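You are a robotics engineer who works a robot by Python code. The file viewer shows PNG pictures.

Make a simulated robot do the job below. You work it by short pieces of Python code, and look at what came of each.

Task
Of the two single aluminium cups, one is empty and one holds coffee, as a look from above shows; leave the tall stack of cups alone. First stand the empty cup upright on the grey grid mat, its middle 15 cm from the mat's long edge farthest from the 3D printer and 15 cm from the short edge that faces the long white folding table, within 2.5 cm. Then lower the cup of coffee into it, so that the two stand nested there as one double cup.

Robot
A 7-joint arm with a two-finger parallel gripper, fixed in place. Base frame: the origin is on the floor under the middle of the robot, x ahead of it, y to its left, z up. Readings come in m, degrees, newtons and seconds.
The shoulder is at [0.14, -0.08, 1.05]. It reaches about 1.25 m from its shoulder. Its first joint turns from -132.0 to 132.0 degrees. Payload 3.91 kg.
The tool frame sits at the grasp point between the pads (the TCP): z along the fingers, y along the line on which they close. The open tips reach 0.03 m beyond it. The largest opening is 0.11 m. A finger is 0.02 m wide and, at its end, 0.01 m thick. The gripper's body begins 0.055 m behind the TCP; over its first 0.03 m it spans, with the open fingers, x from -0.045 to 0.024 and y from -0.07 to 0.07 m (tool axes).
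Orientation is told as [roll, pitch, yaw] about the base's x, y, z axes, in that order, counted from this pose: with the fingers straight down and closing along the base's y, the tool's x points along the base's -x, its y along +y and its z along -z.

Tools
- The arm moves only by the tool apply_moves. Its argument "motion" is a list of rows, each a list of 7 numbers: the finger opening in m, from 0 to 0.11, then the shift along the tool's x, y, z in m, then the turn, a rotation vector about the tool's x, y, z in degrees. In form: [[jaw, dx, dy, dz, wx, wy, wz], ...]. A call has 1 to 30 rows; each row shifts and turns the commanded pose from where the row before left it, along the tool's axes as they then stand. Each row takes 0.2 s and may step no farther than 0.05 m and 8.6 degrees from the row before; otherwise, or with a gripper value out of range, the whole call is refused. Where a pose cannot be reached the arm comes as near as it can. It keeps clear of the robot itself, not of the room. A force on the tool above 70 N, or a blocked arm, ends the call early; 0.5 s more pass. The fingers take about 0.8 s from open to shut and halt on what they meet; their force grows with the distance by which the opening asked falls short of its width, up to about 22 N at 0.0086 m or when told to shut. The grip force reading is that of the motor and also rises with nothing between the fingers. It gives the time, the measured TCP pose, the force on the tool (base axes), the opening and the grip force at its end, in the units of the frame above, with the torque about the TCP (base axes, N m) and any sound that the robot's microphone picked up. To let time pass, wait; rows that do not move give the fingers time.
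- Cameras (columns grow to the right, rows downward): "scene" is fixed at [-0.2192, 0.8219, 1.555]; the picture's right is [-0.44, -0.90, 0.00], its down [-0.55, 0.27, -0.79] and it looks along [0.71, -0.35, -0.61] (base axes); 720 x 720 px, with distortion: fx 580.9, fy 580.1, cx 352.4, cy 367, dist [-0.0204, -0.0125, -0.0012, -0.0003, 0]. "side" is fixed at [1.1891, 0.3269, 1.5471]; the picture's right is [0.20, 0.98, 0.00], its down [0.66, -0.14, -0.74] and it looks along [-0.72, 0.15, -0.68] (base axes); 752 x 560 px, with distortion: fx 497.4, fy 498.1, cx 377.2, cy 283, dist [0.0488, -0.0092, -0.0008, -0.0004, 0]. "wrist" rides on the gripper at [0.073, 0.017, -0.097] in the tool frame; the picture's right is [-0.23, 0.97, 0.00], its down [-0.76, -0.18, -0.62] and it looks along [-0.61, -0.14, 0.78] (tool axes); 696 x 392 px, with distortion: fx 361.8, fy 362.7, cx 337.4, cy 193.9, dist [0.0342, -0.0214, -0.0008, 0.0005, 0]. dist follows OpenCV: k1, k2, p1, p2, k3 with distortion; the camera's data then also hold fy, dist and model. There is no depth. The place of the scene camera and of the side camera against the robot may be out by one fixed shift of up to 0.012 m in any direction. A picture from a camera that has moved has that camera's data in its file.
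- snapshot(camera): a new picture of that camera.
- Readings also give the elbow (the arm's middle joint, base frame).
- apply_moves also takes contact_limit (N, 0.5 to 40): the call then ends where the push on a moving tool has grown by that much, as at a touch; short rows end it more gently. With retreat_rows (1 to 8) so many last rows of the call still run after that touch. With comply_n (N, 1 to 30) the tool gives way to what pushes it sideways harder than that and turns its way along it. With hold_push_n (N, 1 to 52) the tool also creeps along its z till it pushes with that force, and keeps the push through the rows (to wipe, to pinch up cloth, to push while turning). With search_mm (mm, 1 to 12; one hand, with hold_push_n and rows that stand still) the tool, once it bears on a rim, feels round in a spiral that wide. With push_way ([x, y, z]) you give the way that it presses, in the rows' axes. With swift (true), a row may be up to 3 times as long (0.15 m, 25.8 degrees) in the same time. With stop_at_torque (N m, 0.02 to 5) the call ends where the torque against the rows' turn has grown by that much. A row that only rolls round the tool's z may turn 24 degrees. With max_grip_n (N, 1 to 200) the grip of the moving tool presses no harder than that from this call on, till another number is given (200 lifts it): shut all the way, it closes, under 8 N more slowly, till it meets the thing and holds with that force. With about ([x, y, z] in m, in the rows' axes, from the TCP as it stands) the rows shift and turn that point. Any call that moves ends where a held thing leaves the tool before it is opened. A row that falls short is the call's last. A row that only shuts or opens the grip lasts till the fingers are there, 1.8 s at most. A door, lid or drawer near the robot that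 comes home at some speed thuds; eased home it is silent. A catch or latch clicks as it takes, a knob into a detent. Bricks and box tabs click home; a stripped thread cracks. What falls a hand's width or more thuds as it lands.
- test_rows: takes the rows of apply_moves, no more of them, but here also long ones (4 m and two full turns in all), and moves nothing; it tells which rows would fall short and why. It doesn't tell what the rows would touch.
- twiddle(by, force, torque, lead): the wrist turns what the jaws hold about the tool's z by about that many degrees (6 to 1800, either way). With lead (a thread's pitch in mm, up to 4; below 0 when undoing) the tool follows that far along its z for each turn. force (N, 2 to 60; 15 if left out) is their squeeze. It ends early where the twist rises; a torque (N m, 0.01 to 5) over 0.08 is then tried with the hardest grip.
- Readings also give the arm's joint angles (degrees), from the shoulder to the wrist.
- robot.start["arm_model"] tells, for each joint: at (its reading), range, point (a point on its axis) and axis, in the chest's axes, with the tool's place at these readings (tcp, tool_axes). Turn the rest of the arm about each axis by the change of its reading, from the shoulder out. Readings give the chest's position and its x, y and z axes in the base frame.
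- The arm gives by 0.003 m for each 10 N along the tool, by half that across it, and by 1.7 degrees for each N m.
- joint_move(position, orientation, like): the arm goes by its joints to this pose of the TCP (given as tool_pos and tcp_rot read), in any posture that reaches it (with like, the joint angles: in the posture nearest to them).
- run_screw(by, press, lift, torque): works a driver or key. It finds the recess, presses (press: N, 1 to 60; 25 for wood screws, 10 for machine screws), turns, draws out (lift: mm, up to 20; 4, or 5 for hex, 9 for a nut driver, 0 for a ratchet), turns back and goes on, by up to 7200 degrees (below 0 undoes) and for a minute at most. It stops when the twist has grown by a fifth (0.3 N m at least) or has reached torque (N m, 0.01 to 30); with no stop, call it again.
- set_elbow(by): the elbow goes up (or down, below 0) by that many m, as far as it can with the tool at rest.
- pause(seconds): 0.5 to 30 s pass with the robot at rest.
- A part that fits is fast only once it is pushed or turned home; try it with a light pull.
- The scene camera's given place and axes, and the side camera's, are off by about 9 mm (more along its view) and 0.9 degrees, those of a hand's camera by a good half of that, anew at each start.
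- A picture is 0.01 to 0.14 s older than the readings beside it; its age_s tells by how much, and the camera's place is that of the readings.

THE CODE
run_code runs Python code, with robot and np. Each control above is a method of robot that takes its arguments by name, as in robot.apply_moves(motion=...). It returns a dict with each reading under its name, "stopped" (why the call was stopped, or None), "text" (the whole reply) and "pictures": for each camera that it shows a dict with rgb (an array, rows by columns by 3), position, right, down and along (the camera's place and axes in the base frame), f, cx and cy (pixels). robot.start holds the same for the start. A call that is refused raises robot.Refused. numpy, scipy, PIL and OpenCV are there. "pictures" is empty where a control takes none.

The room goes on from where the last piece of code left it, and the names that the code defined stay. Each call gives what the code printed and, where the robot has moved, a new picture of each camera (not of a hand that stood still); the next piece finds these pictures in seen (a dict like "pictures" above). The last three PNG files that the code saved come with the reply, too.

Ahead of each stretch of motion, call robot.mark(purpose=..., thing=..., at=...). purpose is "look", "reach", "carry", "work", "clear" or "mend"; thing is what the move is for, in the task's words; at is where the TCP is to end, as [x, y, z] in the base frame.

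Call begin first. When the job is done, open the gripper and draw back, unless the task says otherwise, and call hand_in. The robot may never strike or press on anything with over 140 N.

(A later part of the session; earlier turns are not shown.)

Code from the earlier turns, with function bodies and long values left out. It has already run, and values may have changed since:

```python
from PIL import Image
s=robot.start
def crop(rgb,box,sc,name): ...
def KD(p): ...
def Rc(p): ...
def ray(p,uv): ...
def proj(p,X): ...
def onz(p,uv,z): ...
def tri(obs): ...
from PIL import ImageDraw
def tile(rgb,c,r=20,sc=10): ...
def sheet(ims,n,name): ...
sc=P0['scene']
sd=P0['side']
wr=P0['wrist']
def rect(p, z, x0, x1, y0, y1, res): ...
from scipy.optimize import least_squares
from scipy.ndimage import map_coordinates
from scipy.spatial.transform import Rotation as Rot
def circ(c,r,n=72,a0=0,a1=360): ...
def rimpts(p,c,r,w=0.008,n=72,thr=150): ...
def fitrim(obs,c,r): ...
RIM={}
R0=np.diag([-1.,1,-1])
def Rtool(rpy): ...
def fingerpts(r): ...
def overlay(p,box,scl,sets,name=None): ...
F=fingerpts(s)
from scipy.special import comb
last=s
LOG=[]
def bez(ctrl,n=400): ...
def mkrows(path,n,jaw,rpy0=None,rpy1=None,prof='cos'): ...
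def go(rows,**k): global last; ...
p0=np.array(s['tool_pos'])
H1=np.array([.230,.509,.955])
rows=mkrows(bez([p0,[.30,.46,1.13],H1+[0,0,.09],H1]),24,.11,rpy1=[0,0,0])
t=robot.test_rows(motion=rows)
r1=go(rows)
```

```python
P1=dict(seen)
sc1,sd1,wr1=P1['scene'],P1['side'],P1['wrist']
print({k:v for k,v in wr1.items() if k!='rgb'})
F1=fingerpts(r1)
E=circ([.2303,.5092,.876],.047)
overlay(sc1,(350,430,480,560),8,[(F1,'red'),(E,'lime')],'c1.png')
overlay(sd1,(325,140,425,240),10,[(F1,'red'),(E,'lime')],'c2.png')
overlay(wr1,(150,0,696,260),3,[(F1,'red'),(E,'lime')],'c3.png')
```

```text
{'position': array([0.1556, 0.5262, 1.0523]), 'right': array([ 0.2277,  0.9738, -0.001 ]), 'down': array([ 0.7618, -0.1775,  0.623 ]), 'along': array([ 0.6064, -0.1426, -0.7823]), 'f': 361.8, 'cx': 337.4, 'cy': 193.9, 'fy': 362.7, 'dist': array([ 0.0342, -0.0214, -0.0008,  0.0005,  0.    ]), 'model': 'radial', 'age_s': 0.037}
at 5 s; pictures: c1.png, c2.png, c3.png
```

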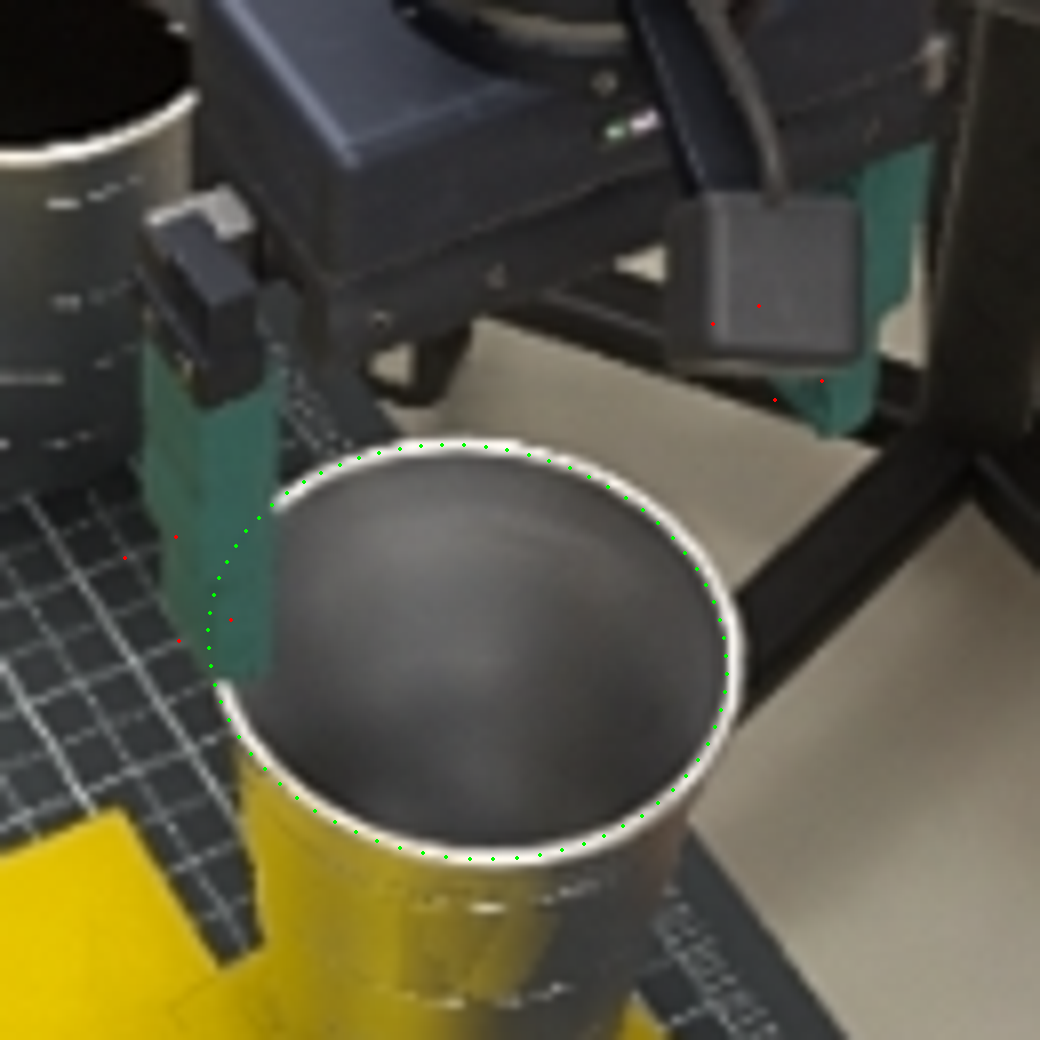

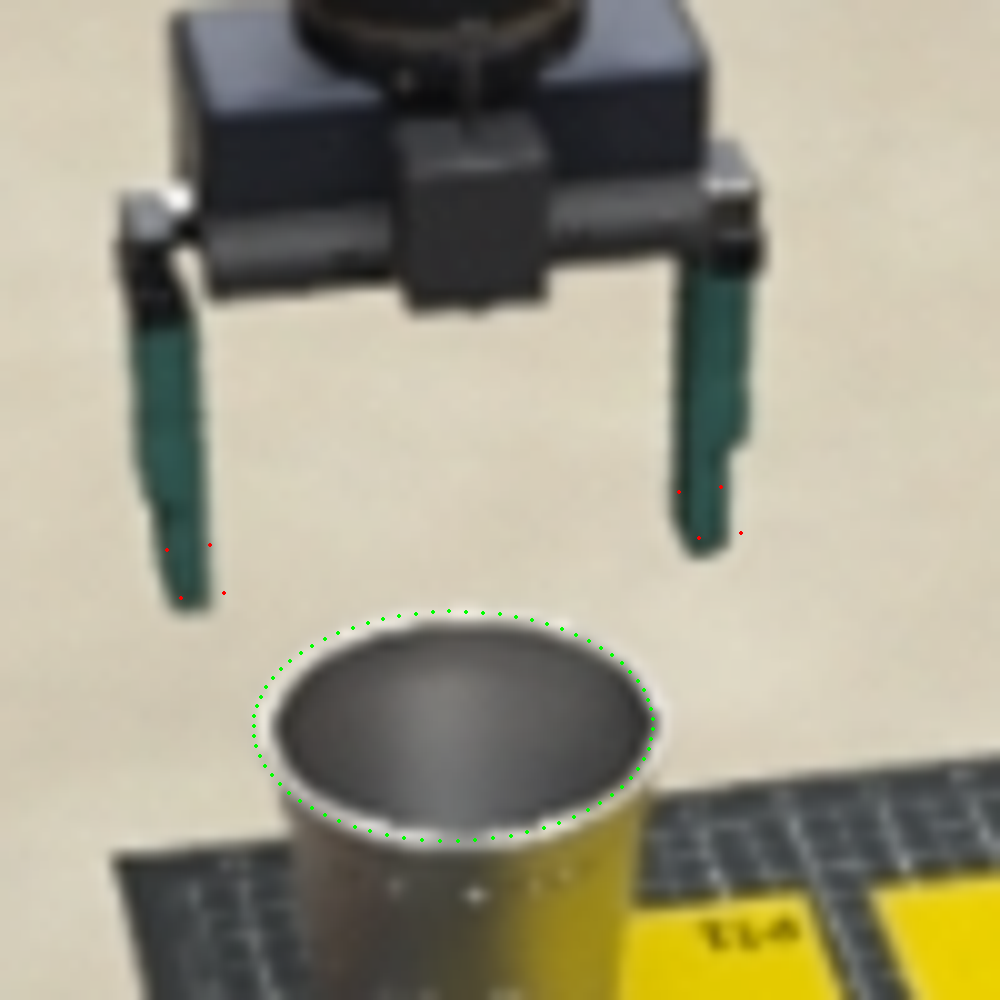

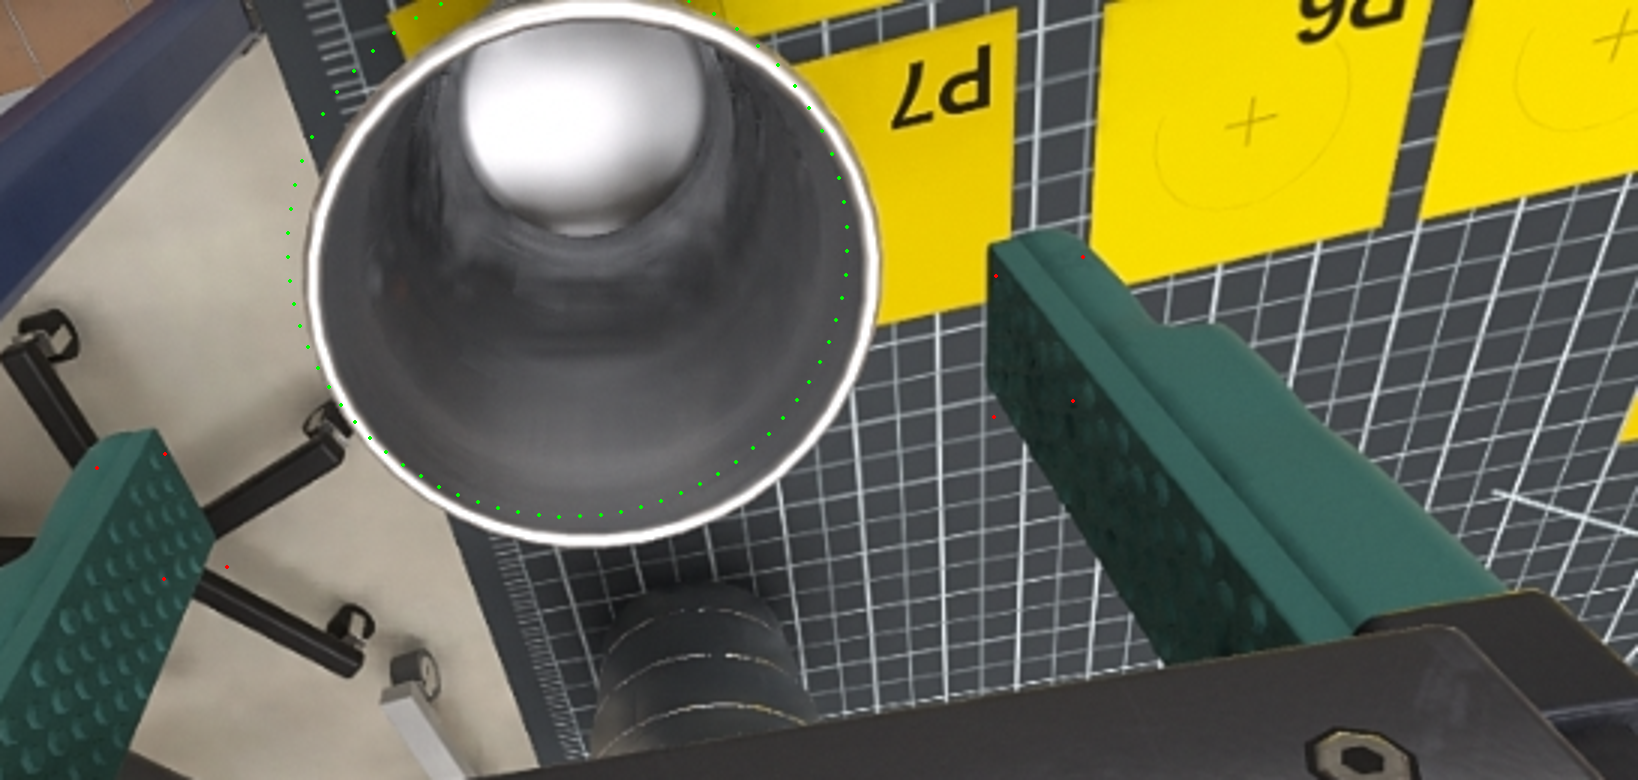

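```python
sheet([tile(wr1['rgb'],c,15,12) for c in [(201,143),(221,179),(479,81),(478,127),(489,16),(611,75),(623,72),(567,40),(648,163),(655,30),(539,220),(596,213)]],4,'c1.png')
pts={'P7a':(488.5,2.5),'P6b':(610.5,75.3),'P5b':(623,72.3),'P6x':(566.7,40.3),'line':(647.5,163.5)}
W={k:onz(wr1,v,.75) for k,v in pts.items()}
print(W)
sheet([tile(sc['rgb'],tuple(np.round(proj(sc,X)).astype(int)),15,10) for X in W.values()]+[tile(sd['rgb'],tuple(np.round(proj(sd,X)).astype(int)),15,10) for X in W.values()],5,'c2.png')
```

```text
{'P7a': array([0.23843346, 0.62215085, 0.75      ]), 'P6b': array([0.31869815, 0.7225302 , 0.75      ]), 'P5b': array([0.31835741, 0.73202718, 0.75      ]), 'P6x': array([0.28048148, 0.68271901, 0.75      ]), 'line': array([0.4223847 , 0.77779079, 0.75      ])}
at 5 s; pictures: c1.png, c2.png
```

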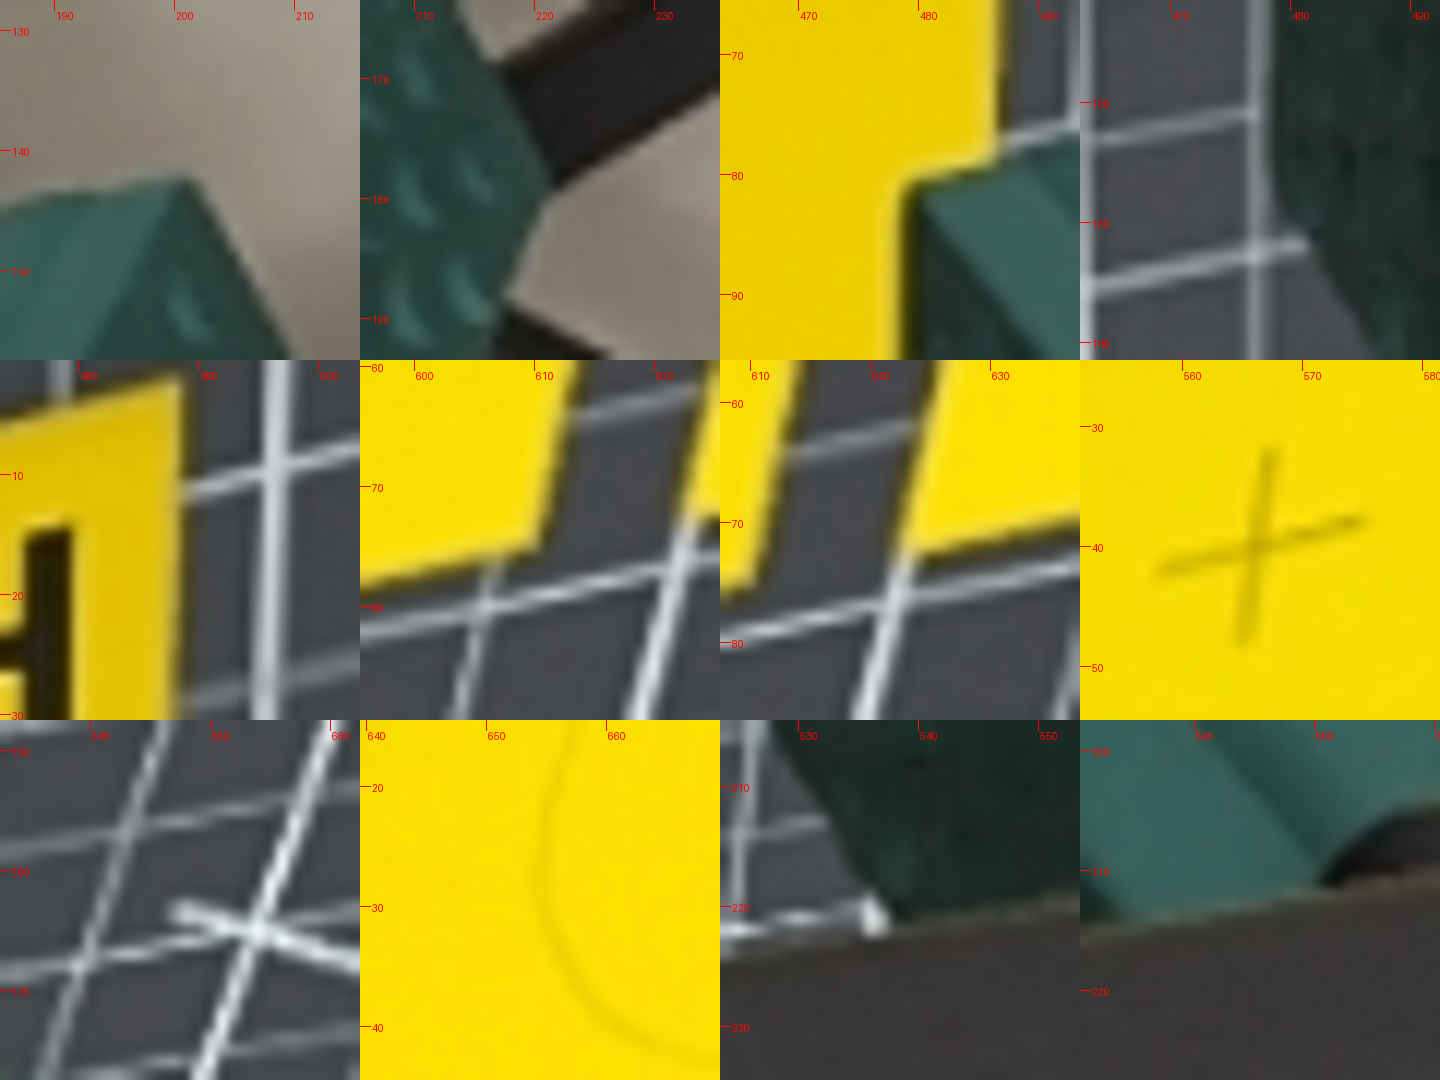

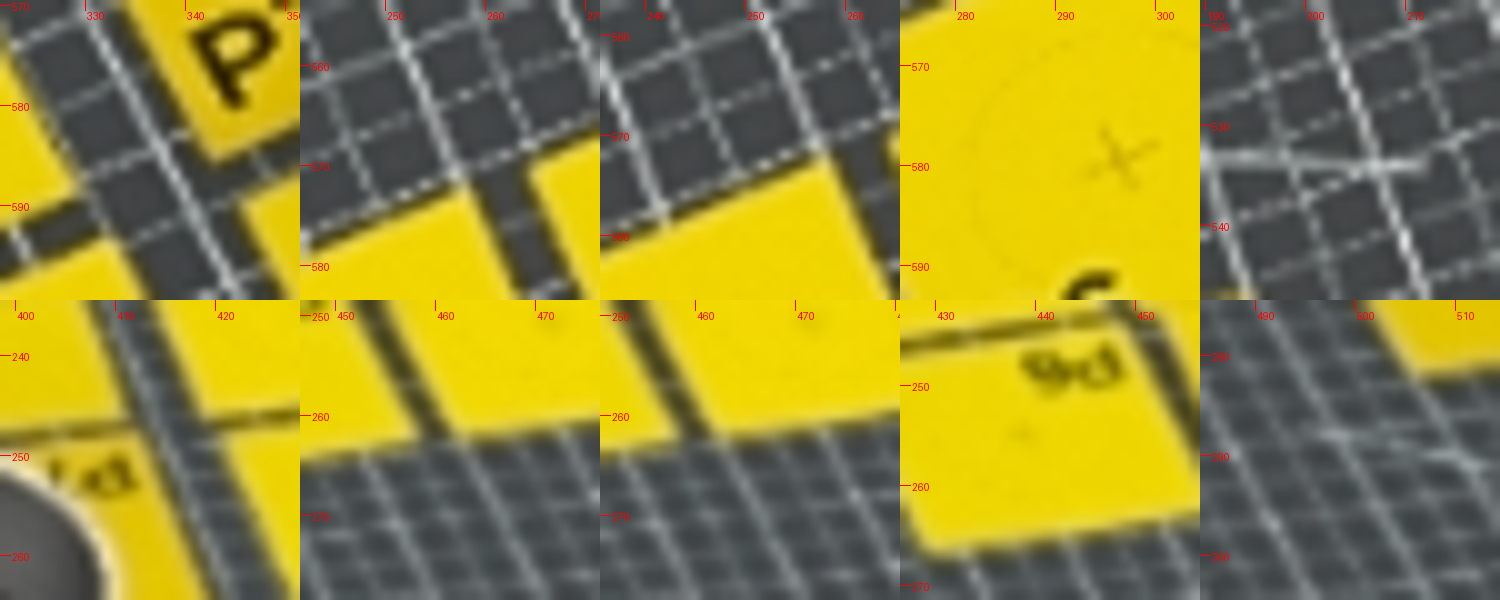

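```python
def adj(p,q):
    R=Rc(p);R2=R@Rot.from_rotvec(q[3:]).as_matrix()
    o=dict(p);o['position']=np.array(p['position'])+R@q[:3];o['right'],o['down'],o['along']=R2.T;return o
MP=[ # points on the mat
 [('sc',(495.3,613.2)),('sd',(335.5,224.7))],
 [('sc',(37.2,524.3)),('sd',(634.2,317))],
 [('sc',(131.8,367.5)),('sd',(648.2,511.8))],
 [('sc',(281,341.3)),('sd',(423.5,517.7)),('w0',(568.2,80.3))],
 [('sc',(342.8,585.7)),('sd',(412.4,247.8)),('w1',(488.7,1.6))],
 [('sc',(264.2,570.1)),('sd',(458.7,262.5)),('w1',(610.3,75.2))],
 [('sc',(258.1,571.8)),('sd',(461.8,262.1)),('w1',(622.5,72.8))],
 [('sc',(296.2,579.1)),('sd',(438.5,254.8)),('w1',(566.3,39.9))],
 [('sc',(212.2,533.9)),('sd',(495.7,287.7)),('w1',(646.8,163.3))]]
def tipc(r,sg,dz=0): return np.array(r['tool_pos'])+Rtool(r['tcp_rot'])@[0,sg*(r['width']/2+.005),.03+dz]
FO=[('sc',s,1,(2.7,3.9)),('sc',s,-1,(3.0,4.2)),('sc',r1,1,(5,6)),('sc',r1,-1,(5.8,5)),('sd',s,-1,(2.7,-4.5)),('sd',s,1,(1.5,-3.5)),('sd',r1,-1,(-1.3,1.4)),('sd',r1,1,(-1.2,1.8))]
FO=[(c,r,sg,proj({'sc':sc,'sd':sd}[c],tipc(r,sg))+np.array(o)) for c,r,sg,o in FO]
WF=[((1,-1),(201.3,142.2)),((-1,-1),(221.3,178.7)),((1,1),(478.6,80.6)),((-1,1),(478.2,127.5))]
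wE=rimpts(wr1,[.236,.513,.876],.047,thr=200)
RO=[('sc',0,RIM['E'][0][1]),('sd',0,RIM['E'][1][1]),('w1',0,wE),('sc',1,RIM['C'][0][1]),('sd',1,RIM['C'][1][1])]
def cams(x): return {'sc':adj(sc,x[0:6]),'sd':adj(sd,x[6:12]),'w0':adj(wr,x[12:18]),'w1':adj(wr1,x[12:18])}
def res(x,v=False):
    C=cams(x);zm,zr,rr,dz,fw=x[18:23];cc=x[23:27].reshape(2,2);mp=x[27:].reshape(-1,2);o={}
    o['mat']=np.concatenate([(proj(C[c],[*mp[i],zm])-uv)/.6 for i,L in enumerate(MP) for c,uv in L])
    o['fo']=np.concatenate([(proj(C[c],tipc(r,sg,dz))-uv)/.7 for c,r,sg,uv in FO])
    o['wf']=np.concatenate([(proj(C[c],np.array(r['tool_pos'])+Rtool(r['tcp_rot'])@[a*fw,b*.055,.03+dz])-uv)/1.5 for (a,b),uv in WF for c,r in (('w0',s),('w1',r1))])
    L=[]
    for c,k,uv in RO:
        X=onz(C[c],uv,zr);d=np.linalg.norm(X-C[c]['position'],axis=1)
        L.append((np.linalg.norm(X[:,:2]-cc[k],axis=1)-rr)/d*C[c]['f']/1.2)
    o['rim']=np.concatenate(L)
    sg=np.r_[[.009]*3,[np.radians(.6)]*3,[.009]*3,[np.radians(.6)]*3,[.003]*3,[np.radians(.35)]*3]
    o['pr']=np.r_[x[:18]/sg,dz/.001,(fw-.01)/.001]
    if v: return o
    return np.concatenate(list(o.values()))
x0=np.r_[np.zeros(18),.75,.876,.047,0,.01,.23,.509,.419,.508,np.concatenate([onz(sc,L[0][1],.75)[:2] for L in MP])]
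o=least_squares(res,x0,loss='soft_l1',x_scale=.001);X=o.x
np.set_printoptions(precision=4,suppress=True,linewidth=150)
sig=np.sqrt(np.diag(np.linalg.inv(o.jac.T@o.jac)))
for i in range(3):print(X[6*i:6*i+3],np.degrees(X[6*i+3:6*i+6]))
print(X[18:27]);print(sig[18:27])
for k,v in res(X,True).items(): print(k,np.round(v,1) if k!='rim' else v.std())
C=cams(X)
print(onz(C['sc'],[(280.5,322.2),(17.7,390.7),(495.3,613.2)],X[18]))
print(onz(C['sd'],[(335.5,224.7),(546,200.5),(416,559),(406.5,520)],X[18]))
print(onz(C['w0'],[(560,-.5),(545.7,107),(577,124.2),(694.5,101.2)],X[18]))
```

```text
[-0.0035 -0.0017  0.0035] [ 0.4087 -0.1872  0.2822]
[ 0.0032  0.0072 -0.0122] [ 0.3368  0.0176 -0.3965]
[ 0.0006  0.0034 -0.0002] [-0.3062 -0.0679  0.2416]
[0.7605 0.8825 0.0469 0.0002 0.0097 0.2384 0.5123 0.4277 0.5105]
[0.0016 0.0012 0.0001 0.001  0.0003 0.0005 0.0004 0.0007 0.0005]
mat [-0.2 -0.1 -0.4 -1.   0.   0.2 -0.   0.4 -0.4 -0.2 -0.3  0.   1.3 -0.3  0.8  0.4 -0.1 -0.6 -0.2  0.3 -0.1 -0.2 -0.1  0.1 -0.3 -0.1 -0.1 -0.1 -0.1
 -0.1  0.4  0.7  0.8 -0.  -0.1  0.2  0.4  0.6  0.9  0.2 -0.1  0.2 -0.1  0.2 -1.6 -0.8  0.3  0.7]
fo [ 0.4  0.8 -0.1 -0.   0.5  0.2 -0.5  0.8  0.3  0.  -1.   0.2  1.1 -1.1  0.2 -1. ]
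wf [-1.1  0.6  1.5 -0.4 -0.7  1.   1.7  0.  -1.4  0.7  0.9 -0.4 -1.3  0.4  0.9 -0.6]
rim 0.295379178480755
pr [-0.4 -0.2  0.4  0.7 -0.3  0.5  0.4  0.8 -1.4  0.6  0.  -0.7  0.2  1.1 -0.1 -0.9 -0.2  0.7  0.2 -0.3]
[[0.9764 0.4408 0.7605]
 [0.9775 1.0498 0.7605]
 [0.1005 0.4406 0.7605]]
[[0.1036 0.4409 0.7605]
 [0.1045 1.0498 0.7605]
 [0.9489 0.441  0.7605]
 [0.8934 0.4408 0.7605]]
[[0.7798 0.4407 0.7605]
 [0.9333 0.4413 0.7605]
 [0.9765 0.4933 0.7605]
 [0.9767 0.6617 0.7605]]
at 5 s; pictures: none, as the robot has not moved
```

```python
zm,zr,rr=X[18:21];cE=X[23:25].copy();cC=X[25:27].copy();GOAL=np.array([.8266,.591])
G1=np.r_[cE,zr+.03-.014]
p=np.array([.230,.5096,.955])
robot.mark(purpose="reach",thing="the empty cup",at=G1.tolist())
r2=go(mkrows(bez([p,G1+[0,0,.04],G1+[0,0,.03],G1]),7,.11,rpy0=[0,0,0]))
```

```text
time: 7.0
tool_pos: [0.2391, 0.5108, 0.8984]
tcp_rot: [0.0, 0.0, 0.0]
force: [0.2, -0.2, 0.5]
torque: [-0.02, 0.03, -0.03]
width: 0.1099
gripper_force: 0.1
joint angles: [-65.0, 29.8, 18.7, 119.5, -16.9, 33.2, 95.6]
elbow: [0.2538, 0.2022, 1.497]
joints allow a turn about the tool's z of: [140.0, -310.0]
chest position: [0.1388, 0.0003, 1.0495]
chest axes: [[1.0, -0.0002, 0.0], [0.0002, 1.0, 0.0], [0.0, 0.0, 1.0]]
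stopped None
at 7 s; pictures: scene, wrist, side
```

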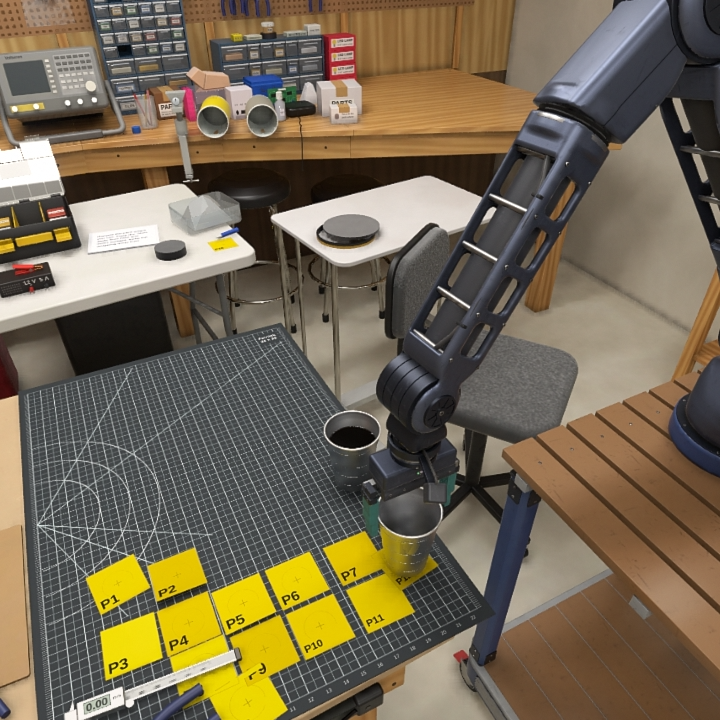

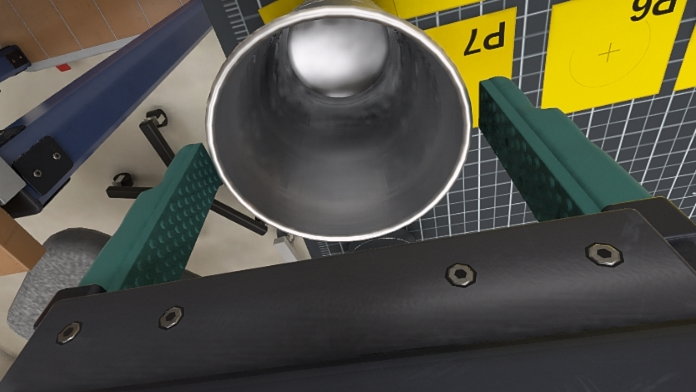

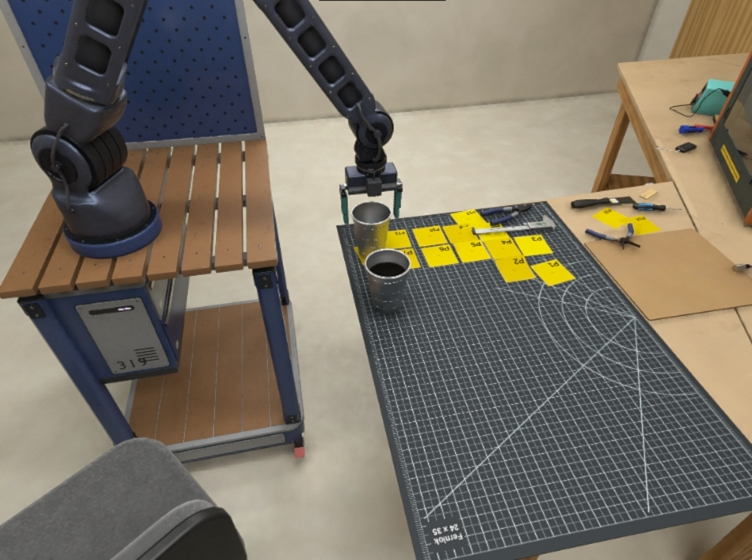

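```python
P2=dict(seen)
def intool(p,r):
    R=Rtool(r['tcp_rot']);return R.T@(p['position']-np.array(r['tool_pos'])),R.T@Rc(p)
for p,r in ((wr,s),(wr1,r1),(P2['wrist'],r2)): print(intool(p,r))
# a wrist camera in a frame riding on the TCP (base-like axes)
tp=np.mean([intool(p,r)[0] for p,r in ((wr,s),(wr1,r1))],0);tR=np.mean([intool(p,r)[1] for p,r in ((wr,s),(wr1,r1))],0)
def toolcam(p):
    o=dict(p);o['position']=R0@tp;o['right'],o['down'],o['along']=(R0@tR).T;return adj(o,X[12:18])
def fit1(p,c,r=None,thr=190,w=.005):
    r=rr if r is None else r
    uv=rimpts(p,c,r,w=w,thr=thr,n=120)
    o=least_squares(lambda q:np.linalg.norm(onz(p,uv,q[2])[:,:2]-q[:2],axis=1)-r,c,loss='soft_l1',f_scale=.0003)
    return o.x,np.median(abs(o.fun)),len(uv)
print(fit1(toolcam(P2['wrist']),[0,0,-.016]))
print(fit1(adj(P2['wrist'],X[12:18]),[*cE,zr]))
print(fit1(adj(wr1,X[12:18]),[*cE,zr]))
overlay(adj(P2['side'],X[6:12]),(325,160,425,260),10,[(fingerpts(r2),'red')],'c2.png')
```

```text
(array([ 0.0745,  0.0175, -0.0963]), array([[-0.2288, -0.7604, -0.6078],
       [ 0.9735, -0.1788, -0.1427],
       [-0.0002, -0.6244,  0.7811]]))
(array([ 0.0743,  0.0162, -0.0972]), array([[-0.2294, -0.7615, -0.6062],
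       [ 0.9733, -0.1788, -0.1437],
       [ 0.001 , -0.623 ,  0.7822]]))
(array([ 0.074 ,  0.0171, -0.0969]), array([[-0.2282, -0.7608, -0.6075],
       [ 0.9736, -0.1784, -0.1423],
       [-0.0001, -0.6239,  0.7815]]))
(array([-0.0012,  0.0007, -0.016 ]), np.float64(0.00010989285378455727), 114)
(array([0.2384, 0.5118, 0.8826]), np.float64(0.0001050902891009016), 110)
(array([0.2384, 0.5123, 0.8825]), np.float64(9.39006979443352e-05), 104)
at 7 s; pictures: c2.png
```

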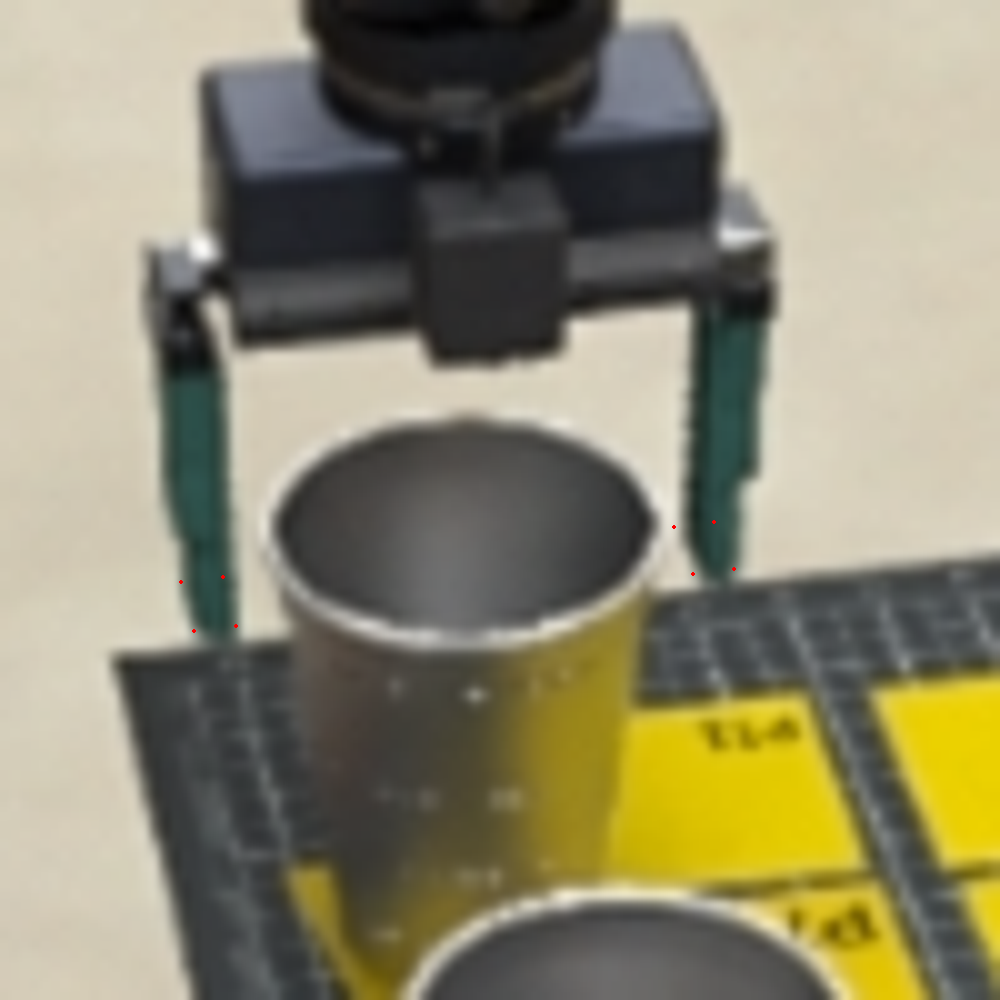

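```python
robot.mark(purpose="reach",thing="the empty cup",at=G1.tolist())
r3=go([[0,0,0,0,0,0,0],[0,0,0,0,0,0,0]],max_grip_n=10)
```

```text
time: 8.8
tool_pos: [0.2389, 0.5111, 0.8989]
tcp_rot: [-0.1, 0.0, 0.0]
force: [0.1, 1.3, -0.1]
mean force: [0.01, 0.16, 0.28]
torque: [0.0, 0.03, -0.02]
width: 0.0898
gripper_force: 10.0
joint angles: [-65.0, 29.8, 18.7, 119.4, -16.8, 33.3, 95.6]
elbow: [0.2566, 0.2005, 1.4964]
joints allow a turn about the tool's z of: [140.0, -310.0]
chest position: [0.1389, 0.0003, 1.0495]
chest axes: [[1.0, -0.0002, -0.0001], [0.0002, 1.0, 0.0], [0.0001, 0.0, 1.0]]
stopped None
at 9 s; pictures: scene, wrist, side
```

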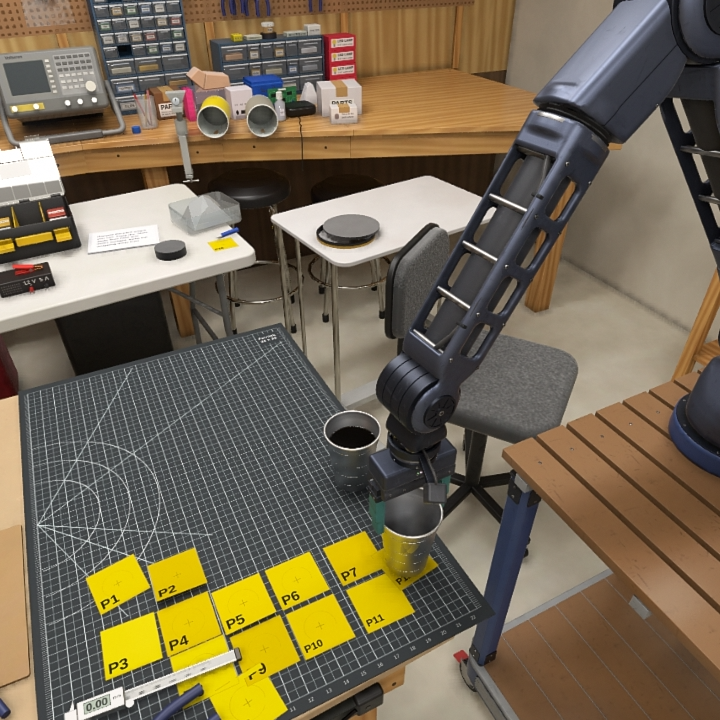

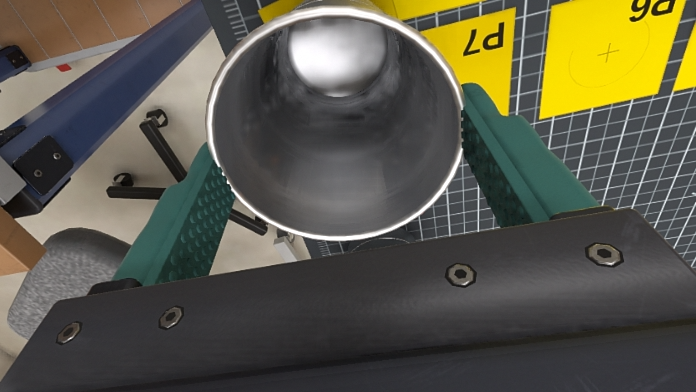

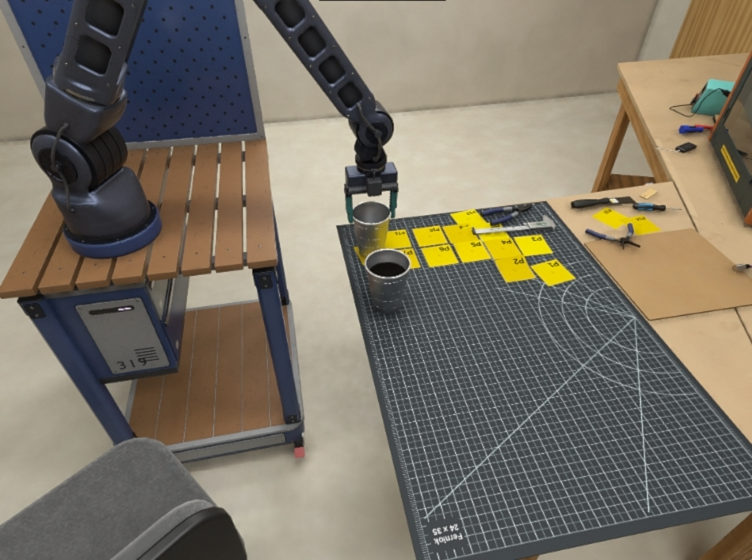

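```python
P3=dict(seen)
print(fit1(toolcam(P3['wrist']),[0,0,-.016]))
p=np.array([.2389,.5112,.8986])
H2=np.r_[GOAL+[.001,0],p[2]+.012]
path=bez([p,p+[0,0,.10],p+[0,.10,.12],[.36,.86,1.0],H2+[-.08,.03,.09],H2+[0,0,.08],H2])
print('clear',np.linalg.norm(path[:,:2]-cC,axis=1).min());print(path[::40])
rows=mkrows(path,28,0,rpy0=[0,0,0])
print(max(np.linalg.norm(r[1:4]) for r in rows))
assert np.linalg.norm(path[:,:2]-cC,axis=1).min()>.14
t=robot.test_rows(motion=rows);print(t['text'])
if 'every row' in t['text']:
    robot.mark(purpose="carry",thing="the empty cup",at=H2.tolist())
    r4=go(rows)
```

```text
(array([-0.0006, -0.0002, -0.0175]), np.float64(0.0003599084274167677), 105)
clear 0.15874171671865708
[[0.2389 0.5112 0.8986]
 [0.2413 0.5263 0.9475]
 [0.2577 0.5664 0.9775]
 [0.2985 0.616  0.9936]
 [0.3676 0.6575 1.0002]
 [0.4616 0.6782 1.0005]
 [0.5696 0.674  0.9963]
 [0.6753 0.6504 0.9877]
 [0.7611 0.62   0.9729]
 [0.8129 0.5976 0.9486]]
0.042780870218600164
every row is in reach
time: 14.8
tool_pos: [0.8269, 0.5883, 0.9108]
tcp_rot: [-0.1, 0.0, 0.1]
force: [-0.8, -0.2, -0.5]
torque: [-0.01, 0.01, 0.0]
width: 0.0896
gripper_force: 9.4
joint angles: [-37.1, 60.3, 16.0, 55.6, -15.3, 65.9, 51.6]
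elbow: [0.5232, 0.2242, 1.2801]
joints allow a turn about the tool's z of: [140.0, -240.0]
chest position: [0.1389, 0.0003, 1.0495]
chest axes: [[1.0, -0.0002, -0.0001], [0.0002, 1.0, 0.0], [0.0001, 0.0, 1.0]]
stopped None
at 15 s; pictures: scene, wrist, side
```

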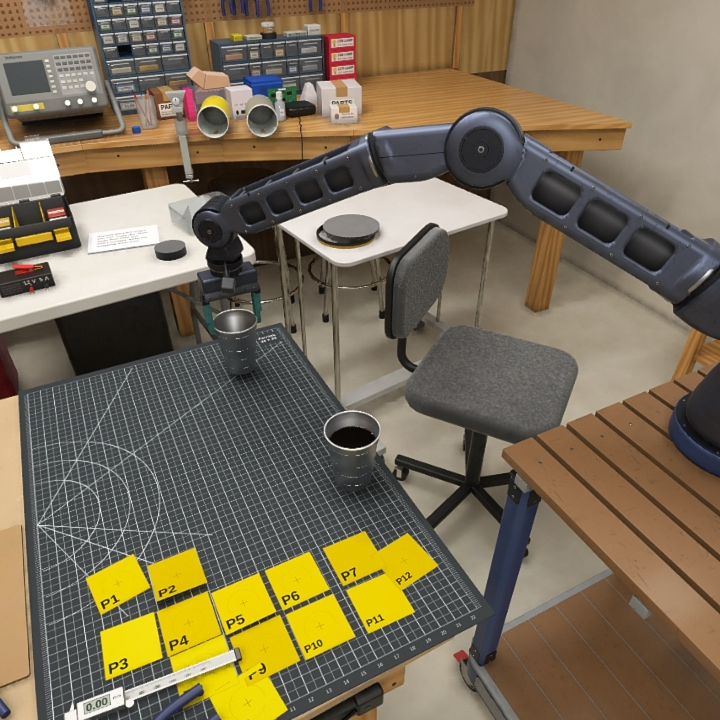

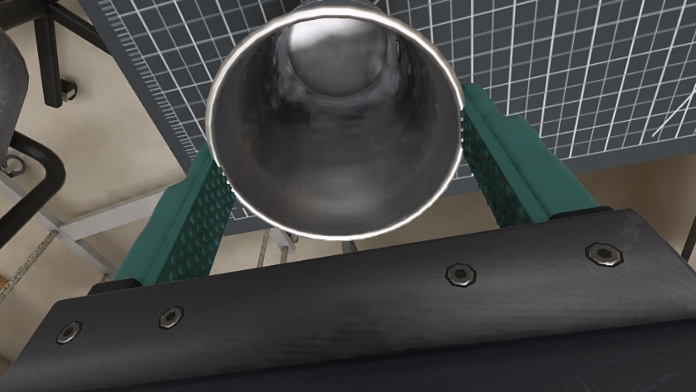

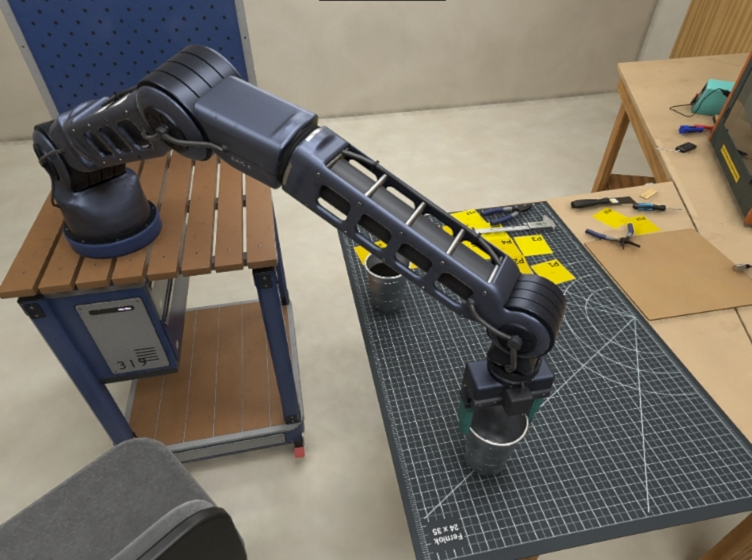

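```python
P4=dict(seen)
w4=adj(P4['wrist'],X[12:18])
print(fit1(toolcam(P4['wrist']),[0,0,-.016]))
print(fit1(w4,[.826,.588,.894]))
print(fit1(adj(P4['scene'],X[:6]),[.826,.588,.894],thr=140),fit1(adj(P4['side'],X[6:12]),[.826,.588,.894],thr=140))
print(onz(w4,[(76,0),(186,173),(225,236),(570,174),(695,159)],zm))
im=rect(w4,zm,.70,1.02,.40,.85,.0005)
im=Image.fromarray(im);d=ImageDraw.Draw(im)
d.line([(0,(1.02-.9766)/.0005),(900,(1.02-.9766)/.0005)],fill='red');d.line([((.85-.441)/.0005,0),((.85-.441)/.0005,640)],fill='red');im.save('c1.png')
```

```text
(array([-0.0007, -0.0002, -0.0174]), np.float64(0.00025291624423007947), 102)
(array([0.8278, 0.5894, 0.8934]), np.float64(0.00023399513670153277), 97)
(array([0.8337, 0.5884, 0.8901]), np.float64(0.0002952267816604681), 69) (array([0.8181, 0.595 , 0.8826]), np.float64(0.000148871398956113), 51)
[[0.7672 0.4395 0.7605]
 [0.9009 0.4413 0.7605]
 [0.9781 0.4414 0.7605]
 [0.9771 0.7549 0.7605]
 [0.9848 0.8507 0.7605]]
at 15 s; pictures: c1.png
```

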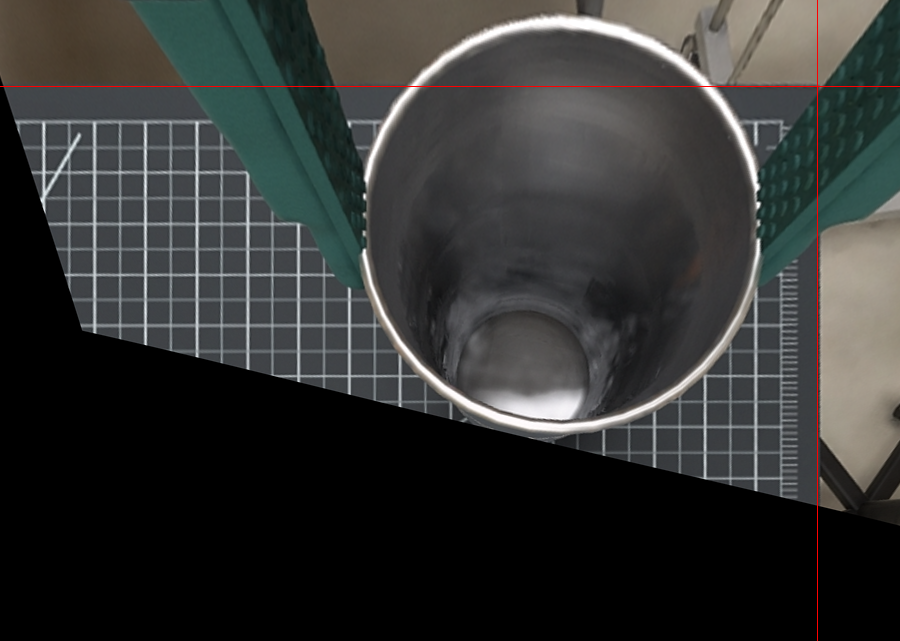

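```python
robot.mark(purpose="carry",thing="the empty cup",at=[.827,.590,.898])
rows=[[0,0,.0003,d,0,0,0] for d in (.004,.004,.002)]+[[0,0,0,.001,0,0,0]]*4
r5=go(rows,contact_limit=2.5)
```

```text
time: 16.5
tool_pos: [0.8282, 0.5915, 0.8984]
tcp_rot: [-0.2, 0.0, 0.1]
force: [0.7, -0.7, 2.2]
torque: [-0.07, -0.02, 0.03]
width: 0.0896
gripper_force: 9.5
joint angles: [-37.4, 61.2, 15.8, 55.3, -15.4, 65.4, 51.7]
elbow: [0.5252, 0.2285, 1.2727]
joints allow a turn about the tool's z of: [140.0, -240.0]
chest position: [0.1388, 0.0003, 1.0495]
chest axes: [[1.0, -0.0002, 0.0], [0.0002, 1.0, 0.0], [0.0, 0.0, 1.0]]
stopped None
at 17 s; pictures: scene, wrist, side
```

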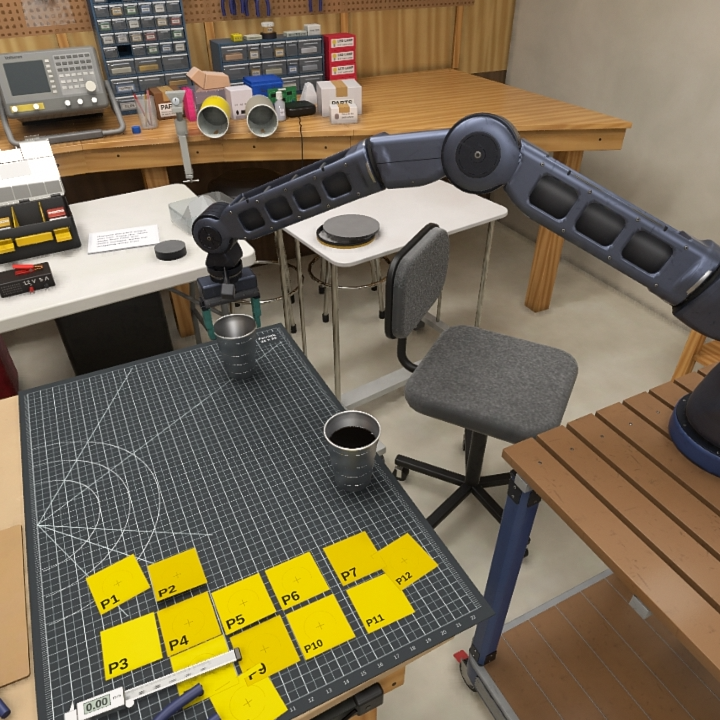

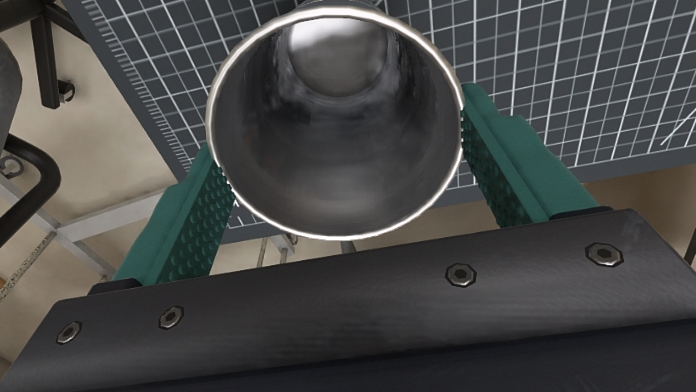

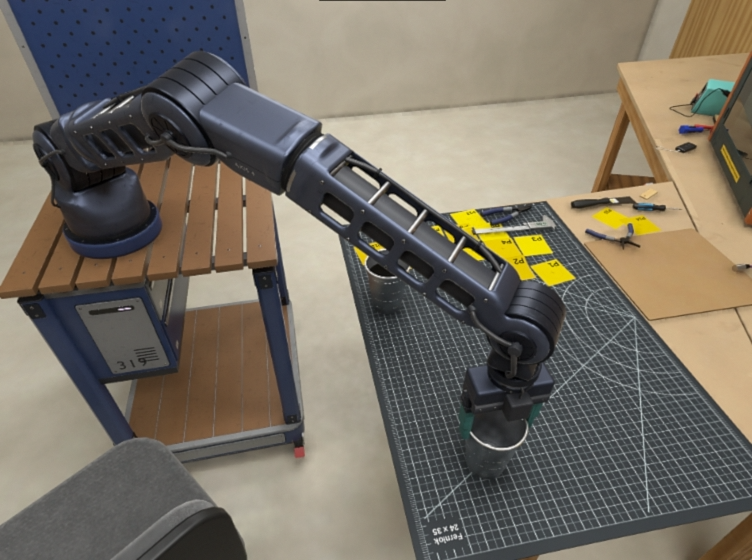

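```python
robot.mark(purpose="clear",thing="the empty cup",at=[.828,.591,.898])
r6=go([[.11,0,0,0,0,0,0]])
w6=robot.snapshot(camera='wrist')['pictures']['wrist']
print(fit1(toolcam(w6),[0,0,-.016]))
print(fit1(adj(w6,X[12:18]),[.828,.591,.882]))
```

```text
time: 17.3
tool_pos: [0.8271, 0.5911, 0.8961]
tcp_rot: [-0.2, 0.0, 0.1]
force: [0.4, -0.3, 0.1]
mean force: [0.3, 0.35, 1.16]
torque: [0.01, 0.0, -0.02]
width: 0.1096
gripper_force: 0.0
joint angles: [-37.4, 61.2, 15.8, 55.3, -15.4, 65.3, 51.7]
elbow: [0.5252, 0.2285, 1.2727]
joints allow a turn about the tool's z of: [140.0, -240.0]
chest position: [0.1389, 0.0003, 1.0495]
chest axes: [[1.0, -0.0002, -0.0001], [0.0002, 1.0, 0.0], [0.0001, 0.0, 1.0]]
stopped None
(array([-0.001 , -0.    , -0.0154]), np.float64(0.00010935700226283318), 114)
(array([0.8278, 0.5917, 0.8815]), np.float64(7.451010248222048e-05), 112)
at 17 s; pictures: scene, wrist, side
```

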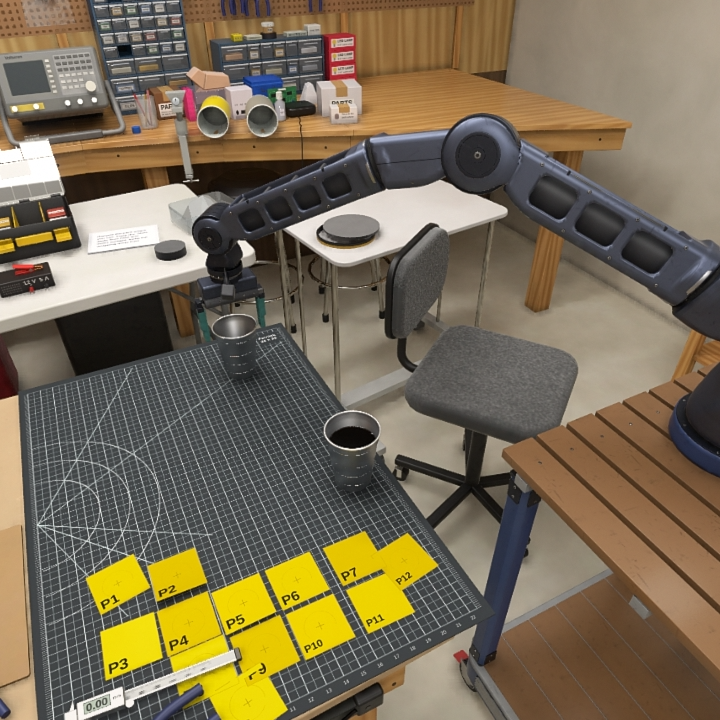

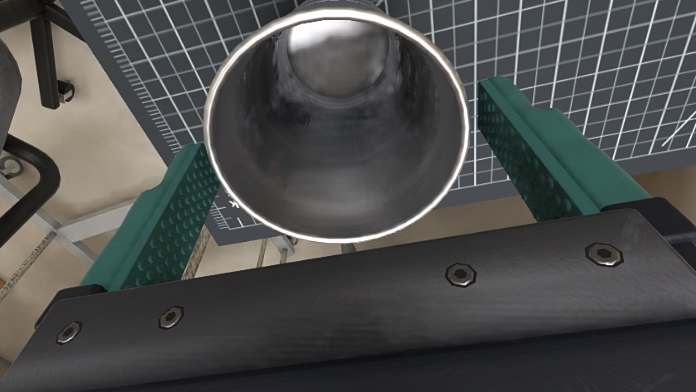

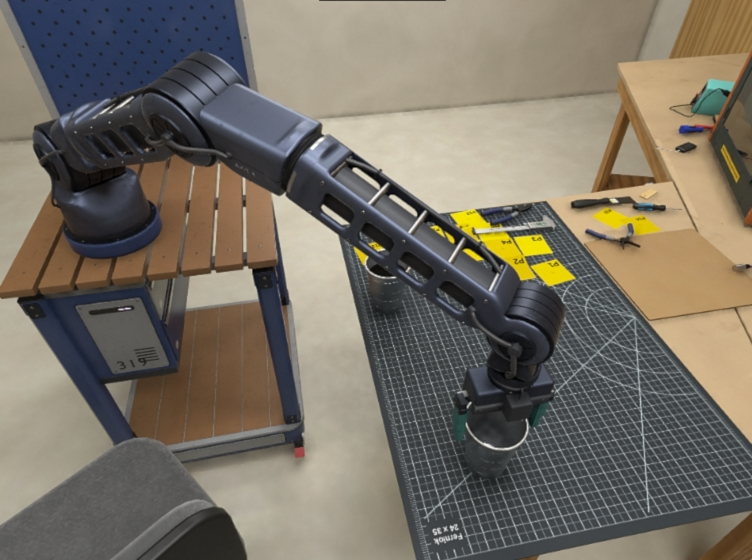

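```python
P6=dict(seen)
cT=np.array([.8278,.5917,.8815])
p=np.array([.828,.5913,.8968]);H3=np.r_[cC,.932]
path=bez([p,p+[0,0,.09],p+[0,0,.11],H3+[0,0,.08],H3+[0,0,.06],H3])
rows=mkrows(path,19,.11,rpy0=[-.1,0,.05],rpy1=[0,0,0])
print(path[::25][:5],max(np.linalg.norm(r[1:4]) for r in rows))
robot.mark(purpose="reach",thing="the cup of coffee",at=H3.tolist())
r7=go(rows)
w7=robot.snapshot(camera='wrist')['pictures']['wrist']
print(fit1(toolcam(w7),[0,0,-.05]))
print(fit1(adj(w7,X[12:18]),[*cC,.882]))
```

```text
[[0.828  0.5913 0.8968]
 [0.8271 0.5911 0.9224]
 [0.8215 0.59   0.9432]
 [0.8083 0.5873 0.9599]
 [0.7863 0.5829 0.9731]] 0.04104381165984091
time: 21.5
tool_pos: [0.4268, 0.512, 0.9322]
tcp_rot: [-0.2, 0.0, 0.1]
force: [0.2, 0.3, -0.2]
torque: [0.0, 0.02, -0.02]
width: 0.1096
gripper_force: 0.0
joint angles: [-49.5, 31.1, 18.4, 111.1, -14.8, 40.3, 76.9]
elbow: [0.3338, 0.1719, 1.4892]
joints allow a turn about the tool's z of: [160.0, -290.0]
chest position: [0.1389, 0.0003, 1.0495]
chest axes: [[1.0, -0.0002, -0.0001], [0.0002, 1.0, 0.0], [0.0001, 0.0, 1.0]]
stopped None
(array([ 0.0007, -0.0006, -0.0503]), np.float64(8.675870241231162e-05), 100)
(array([0.4278, 0.5113, 0.8805]), np.float64(7.621070319559914e-05), 101)
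at 21 s; pictures: scene, wrist, side
```

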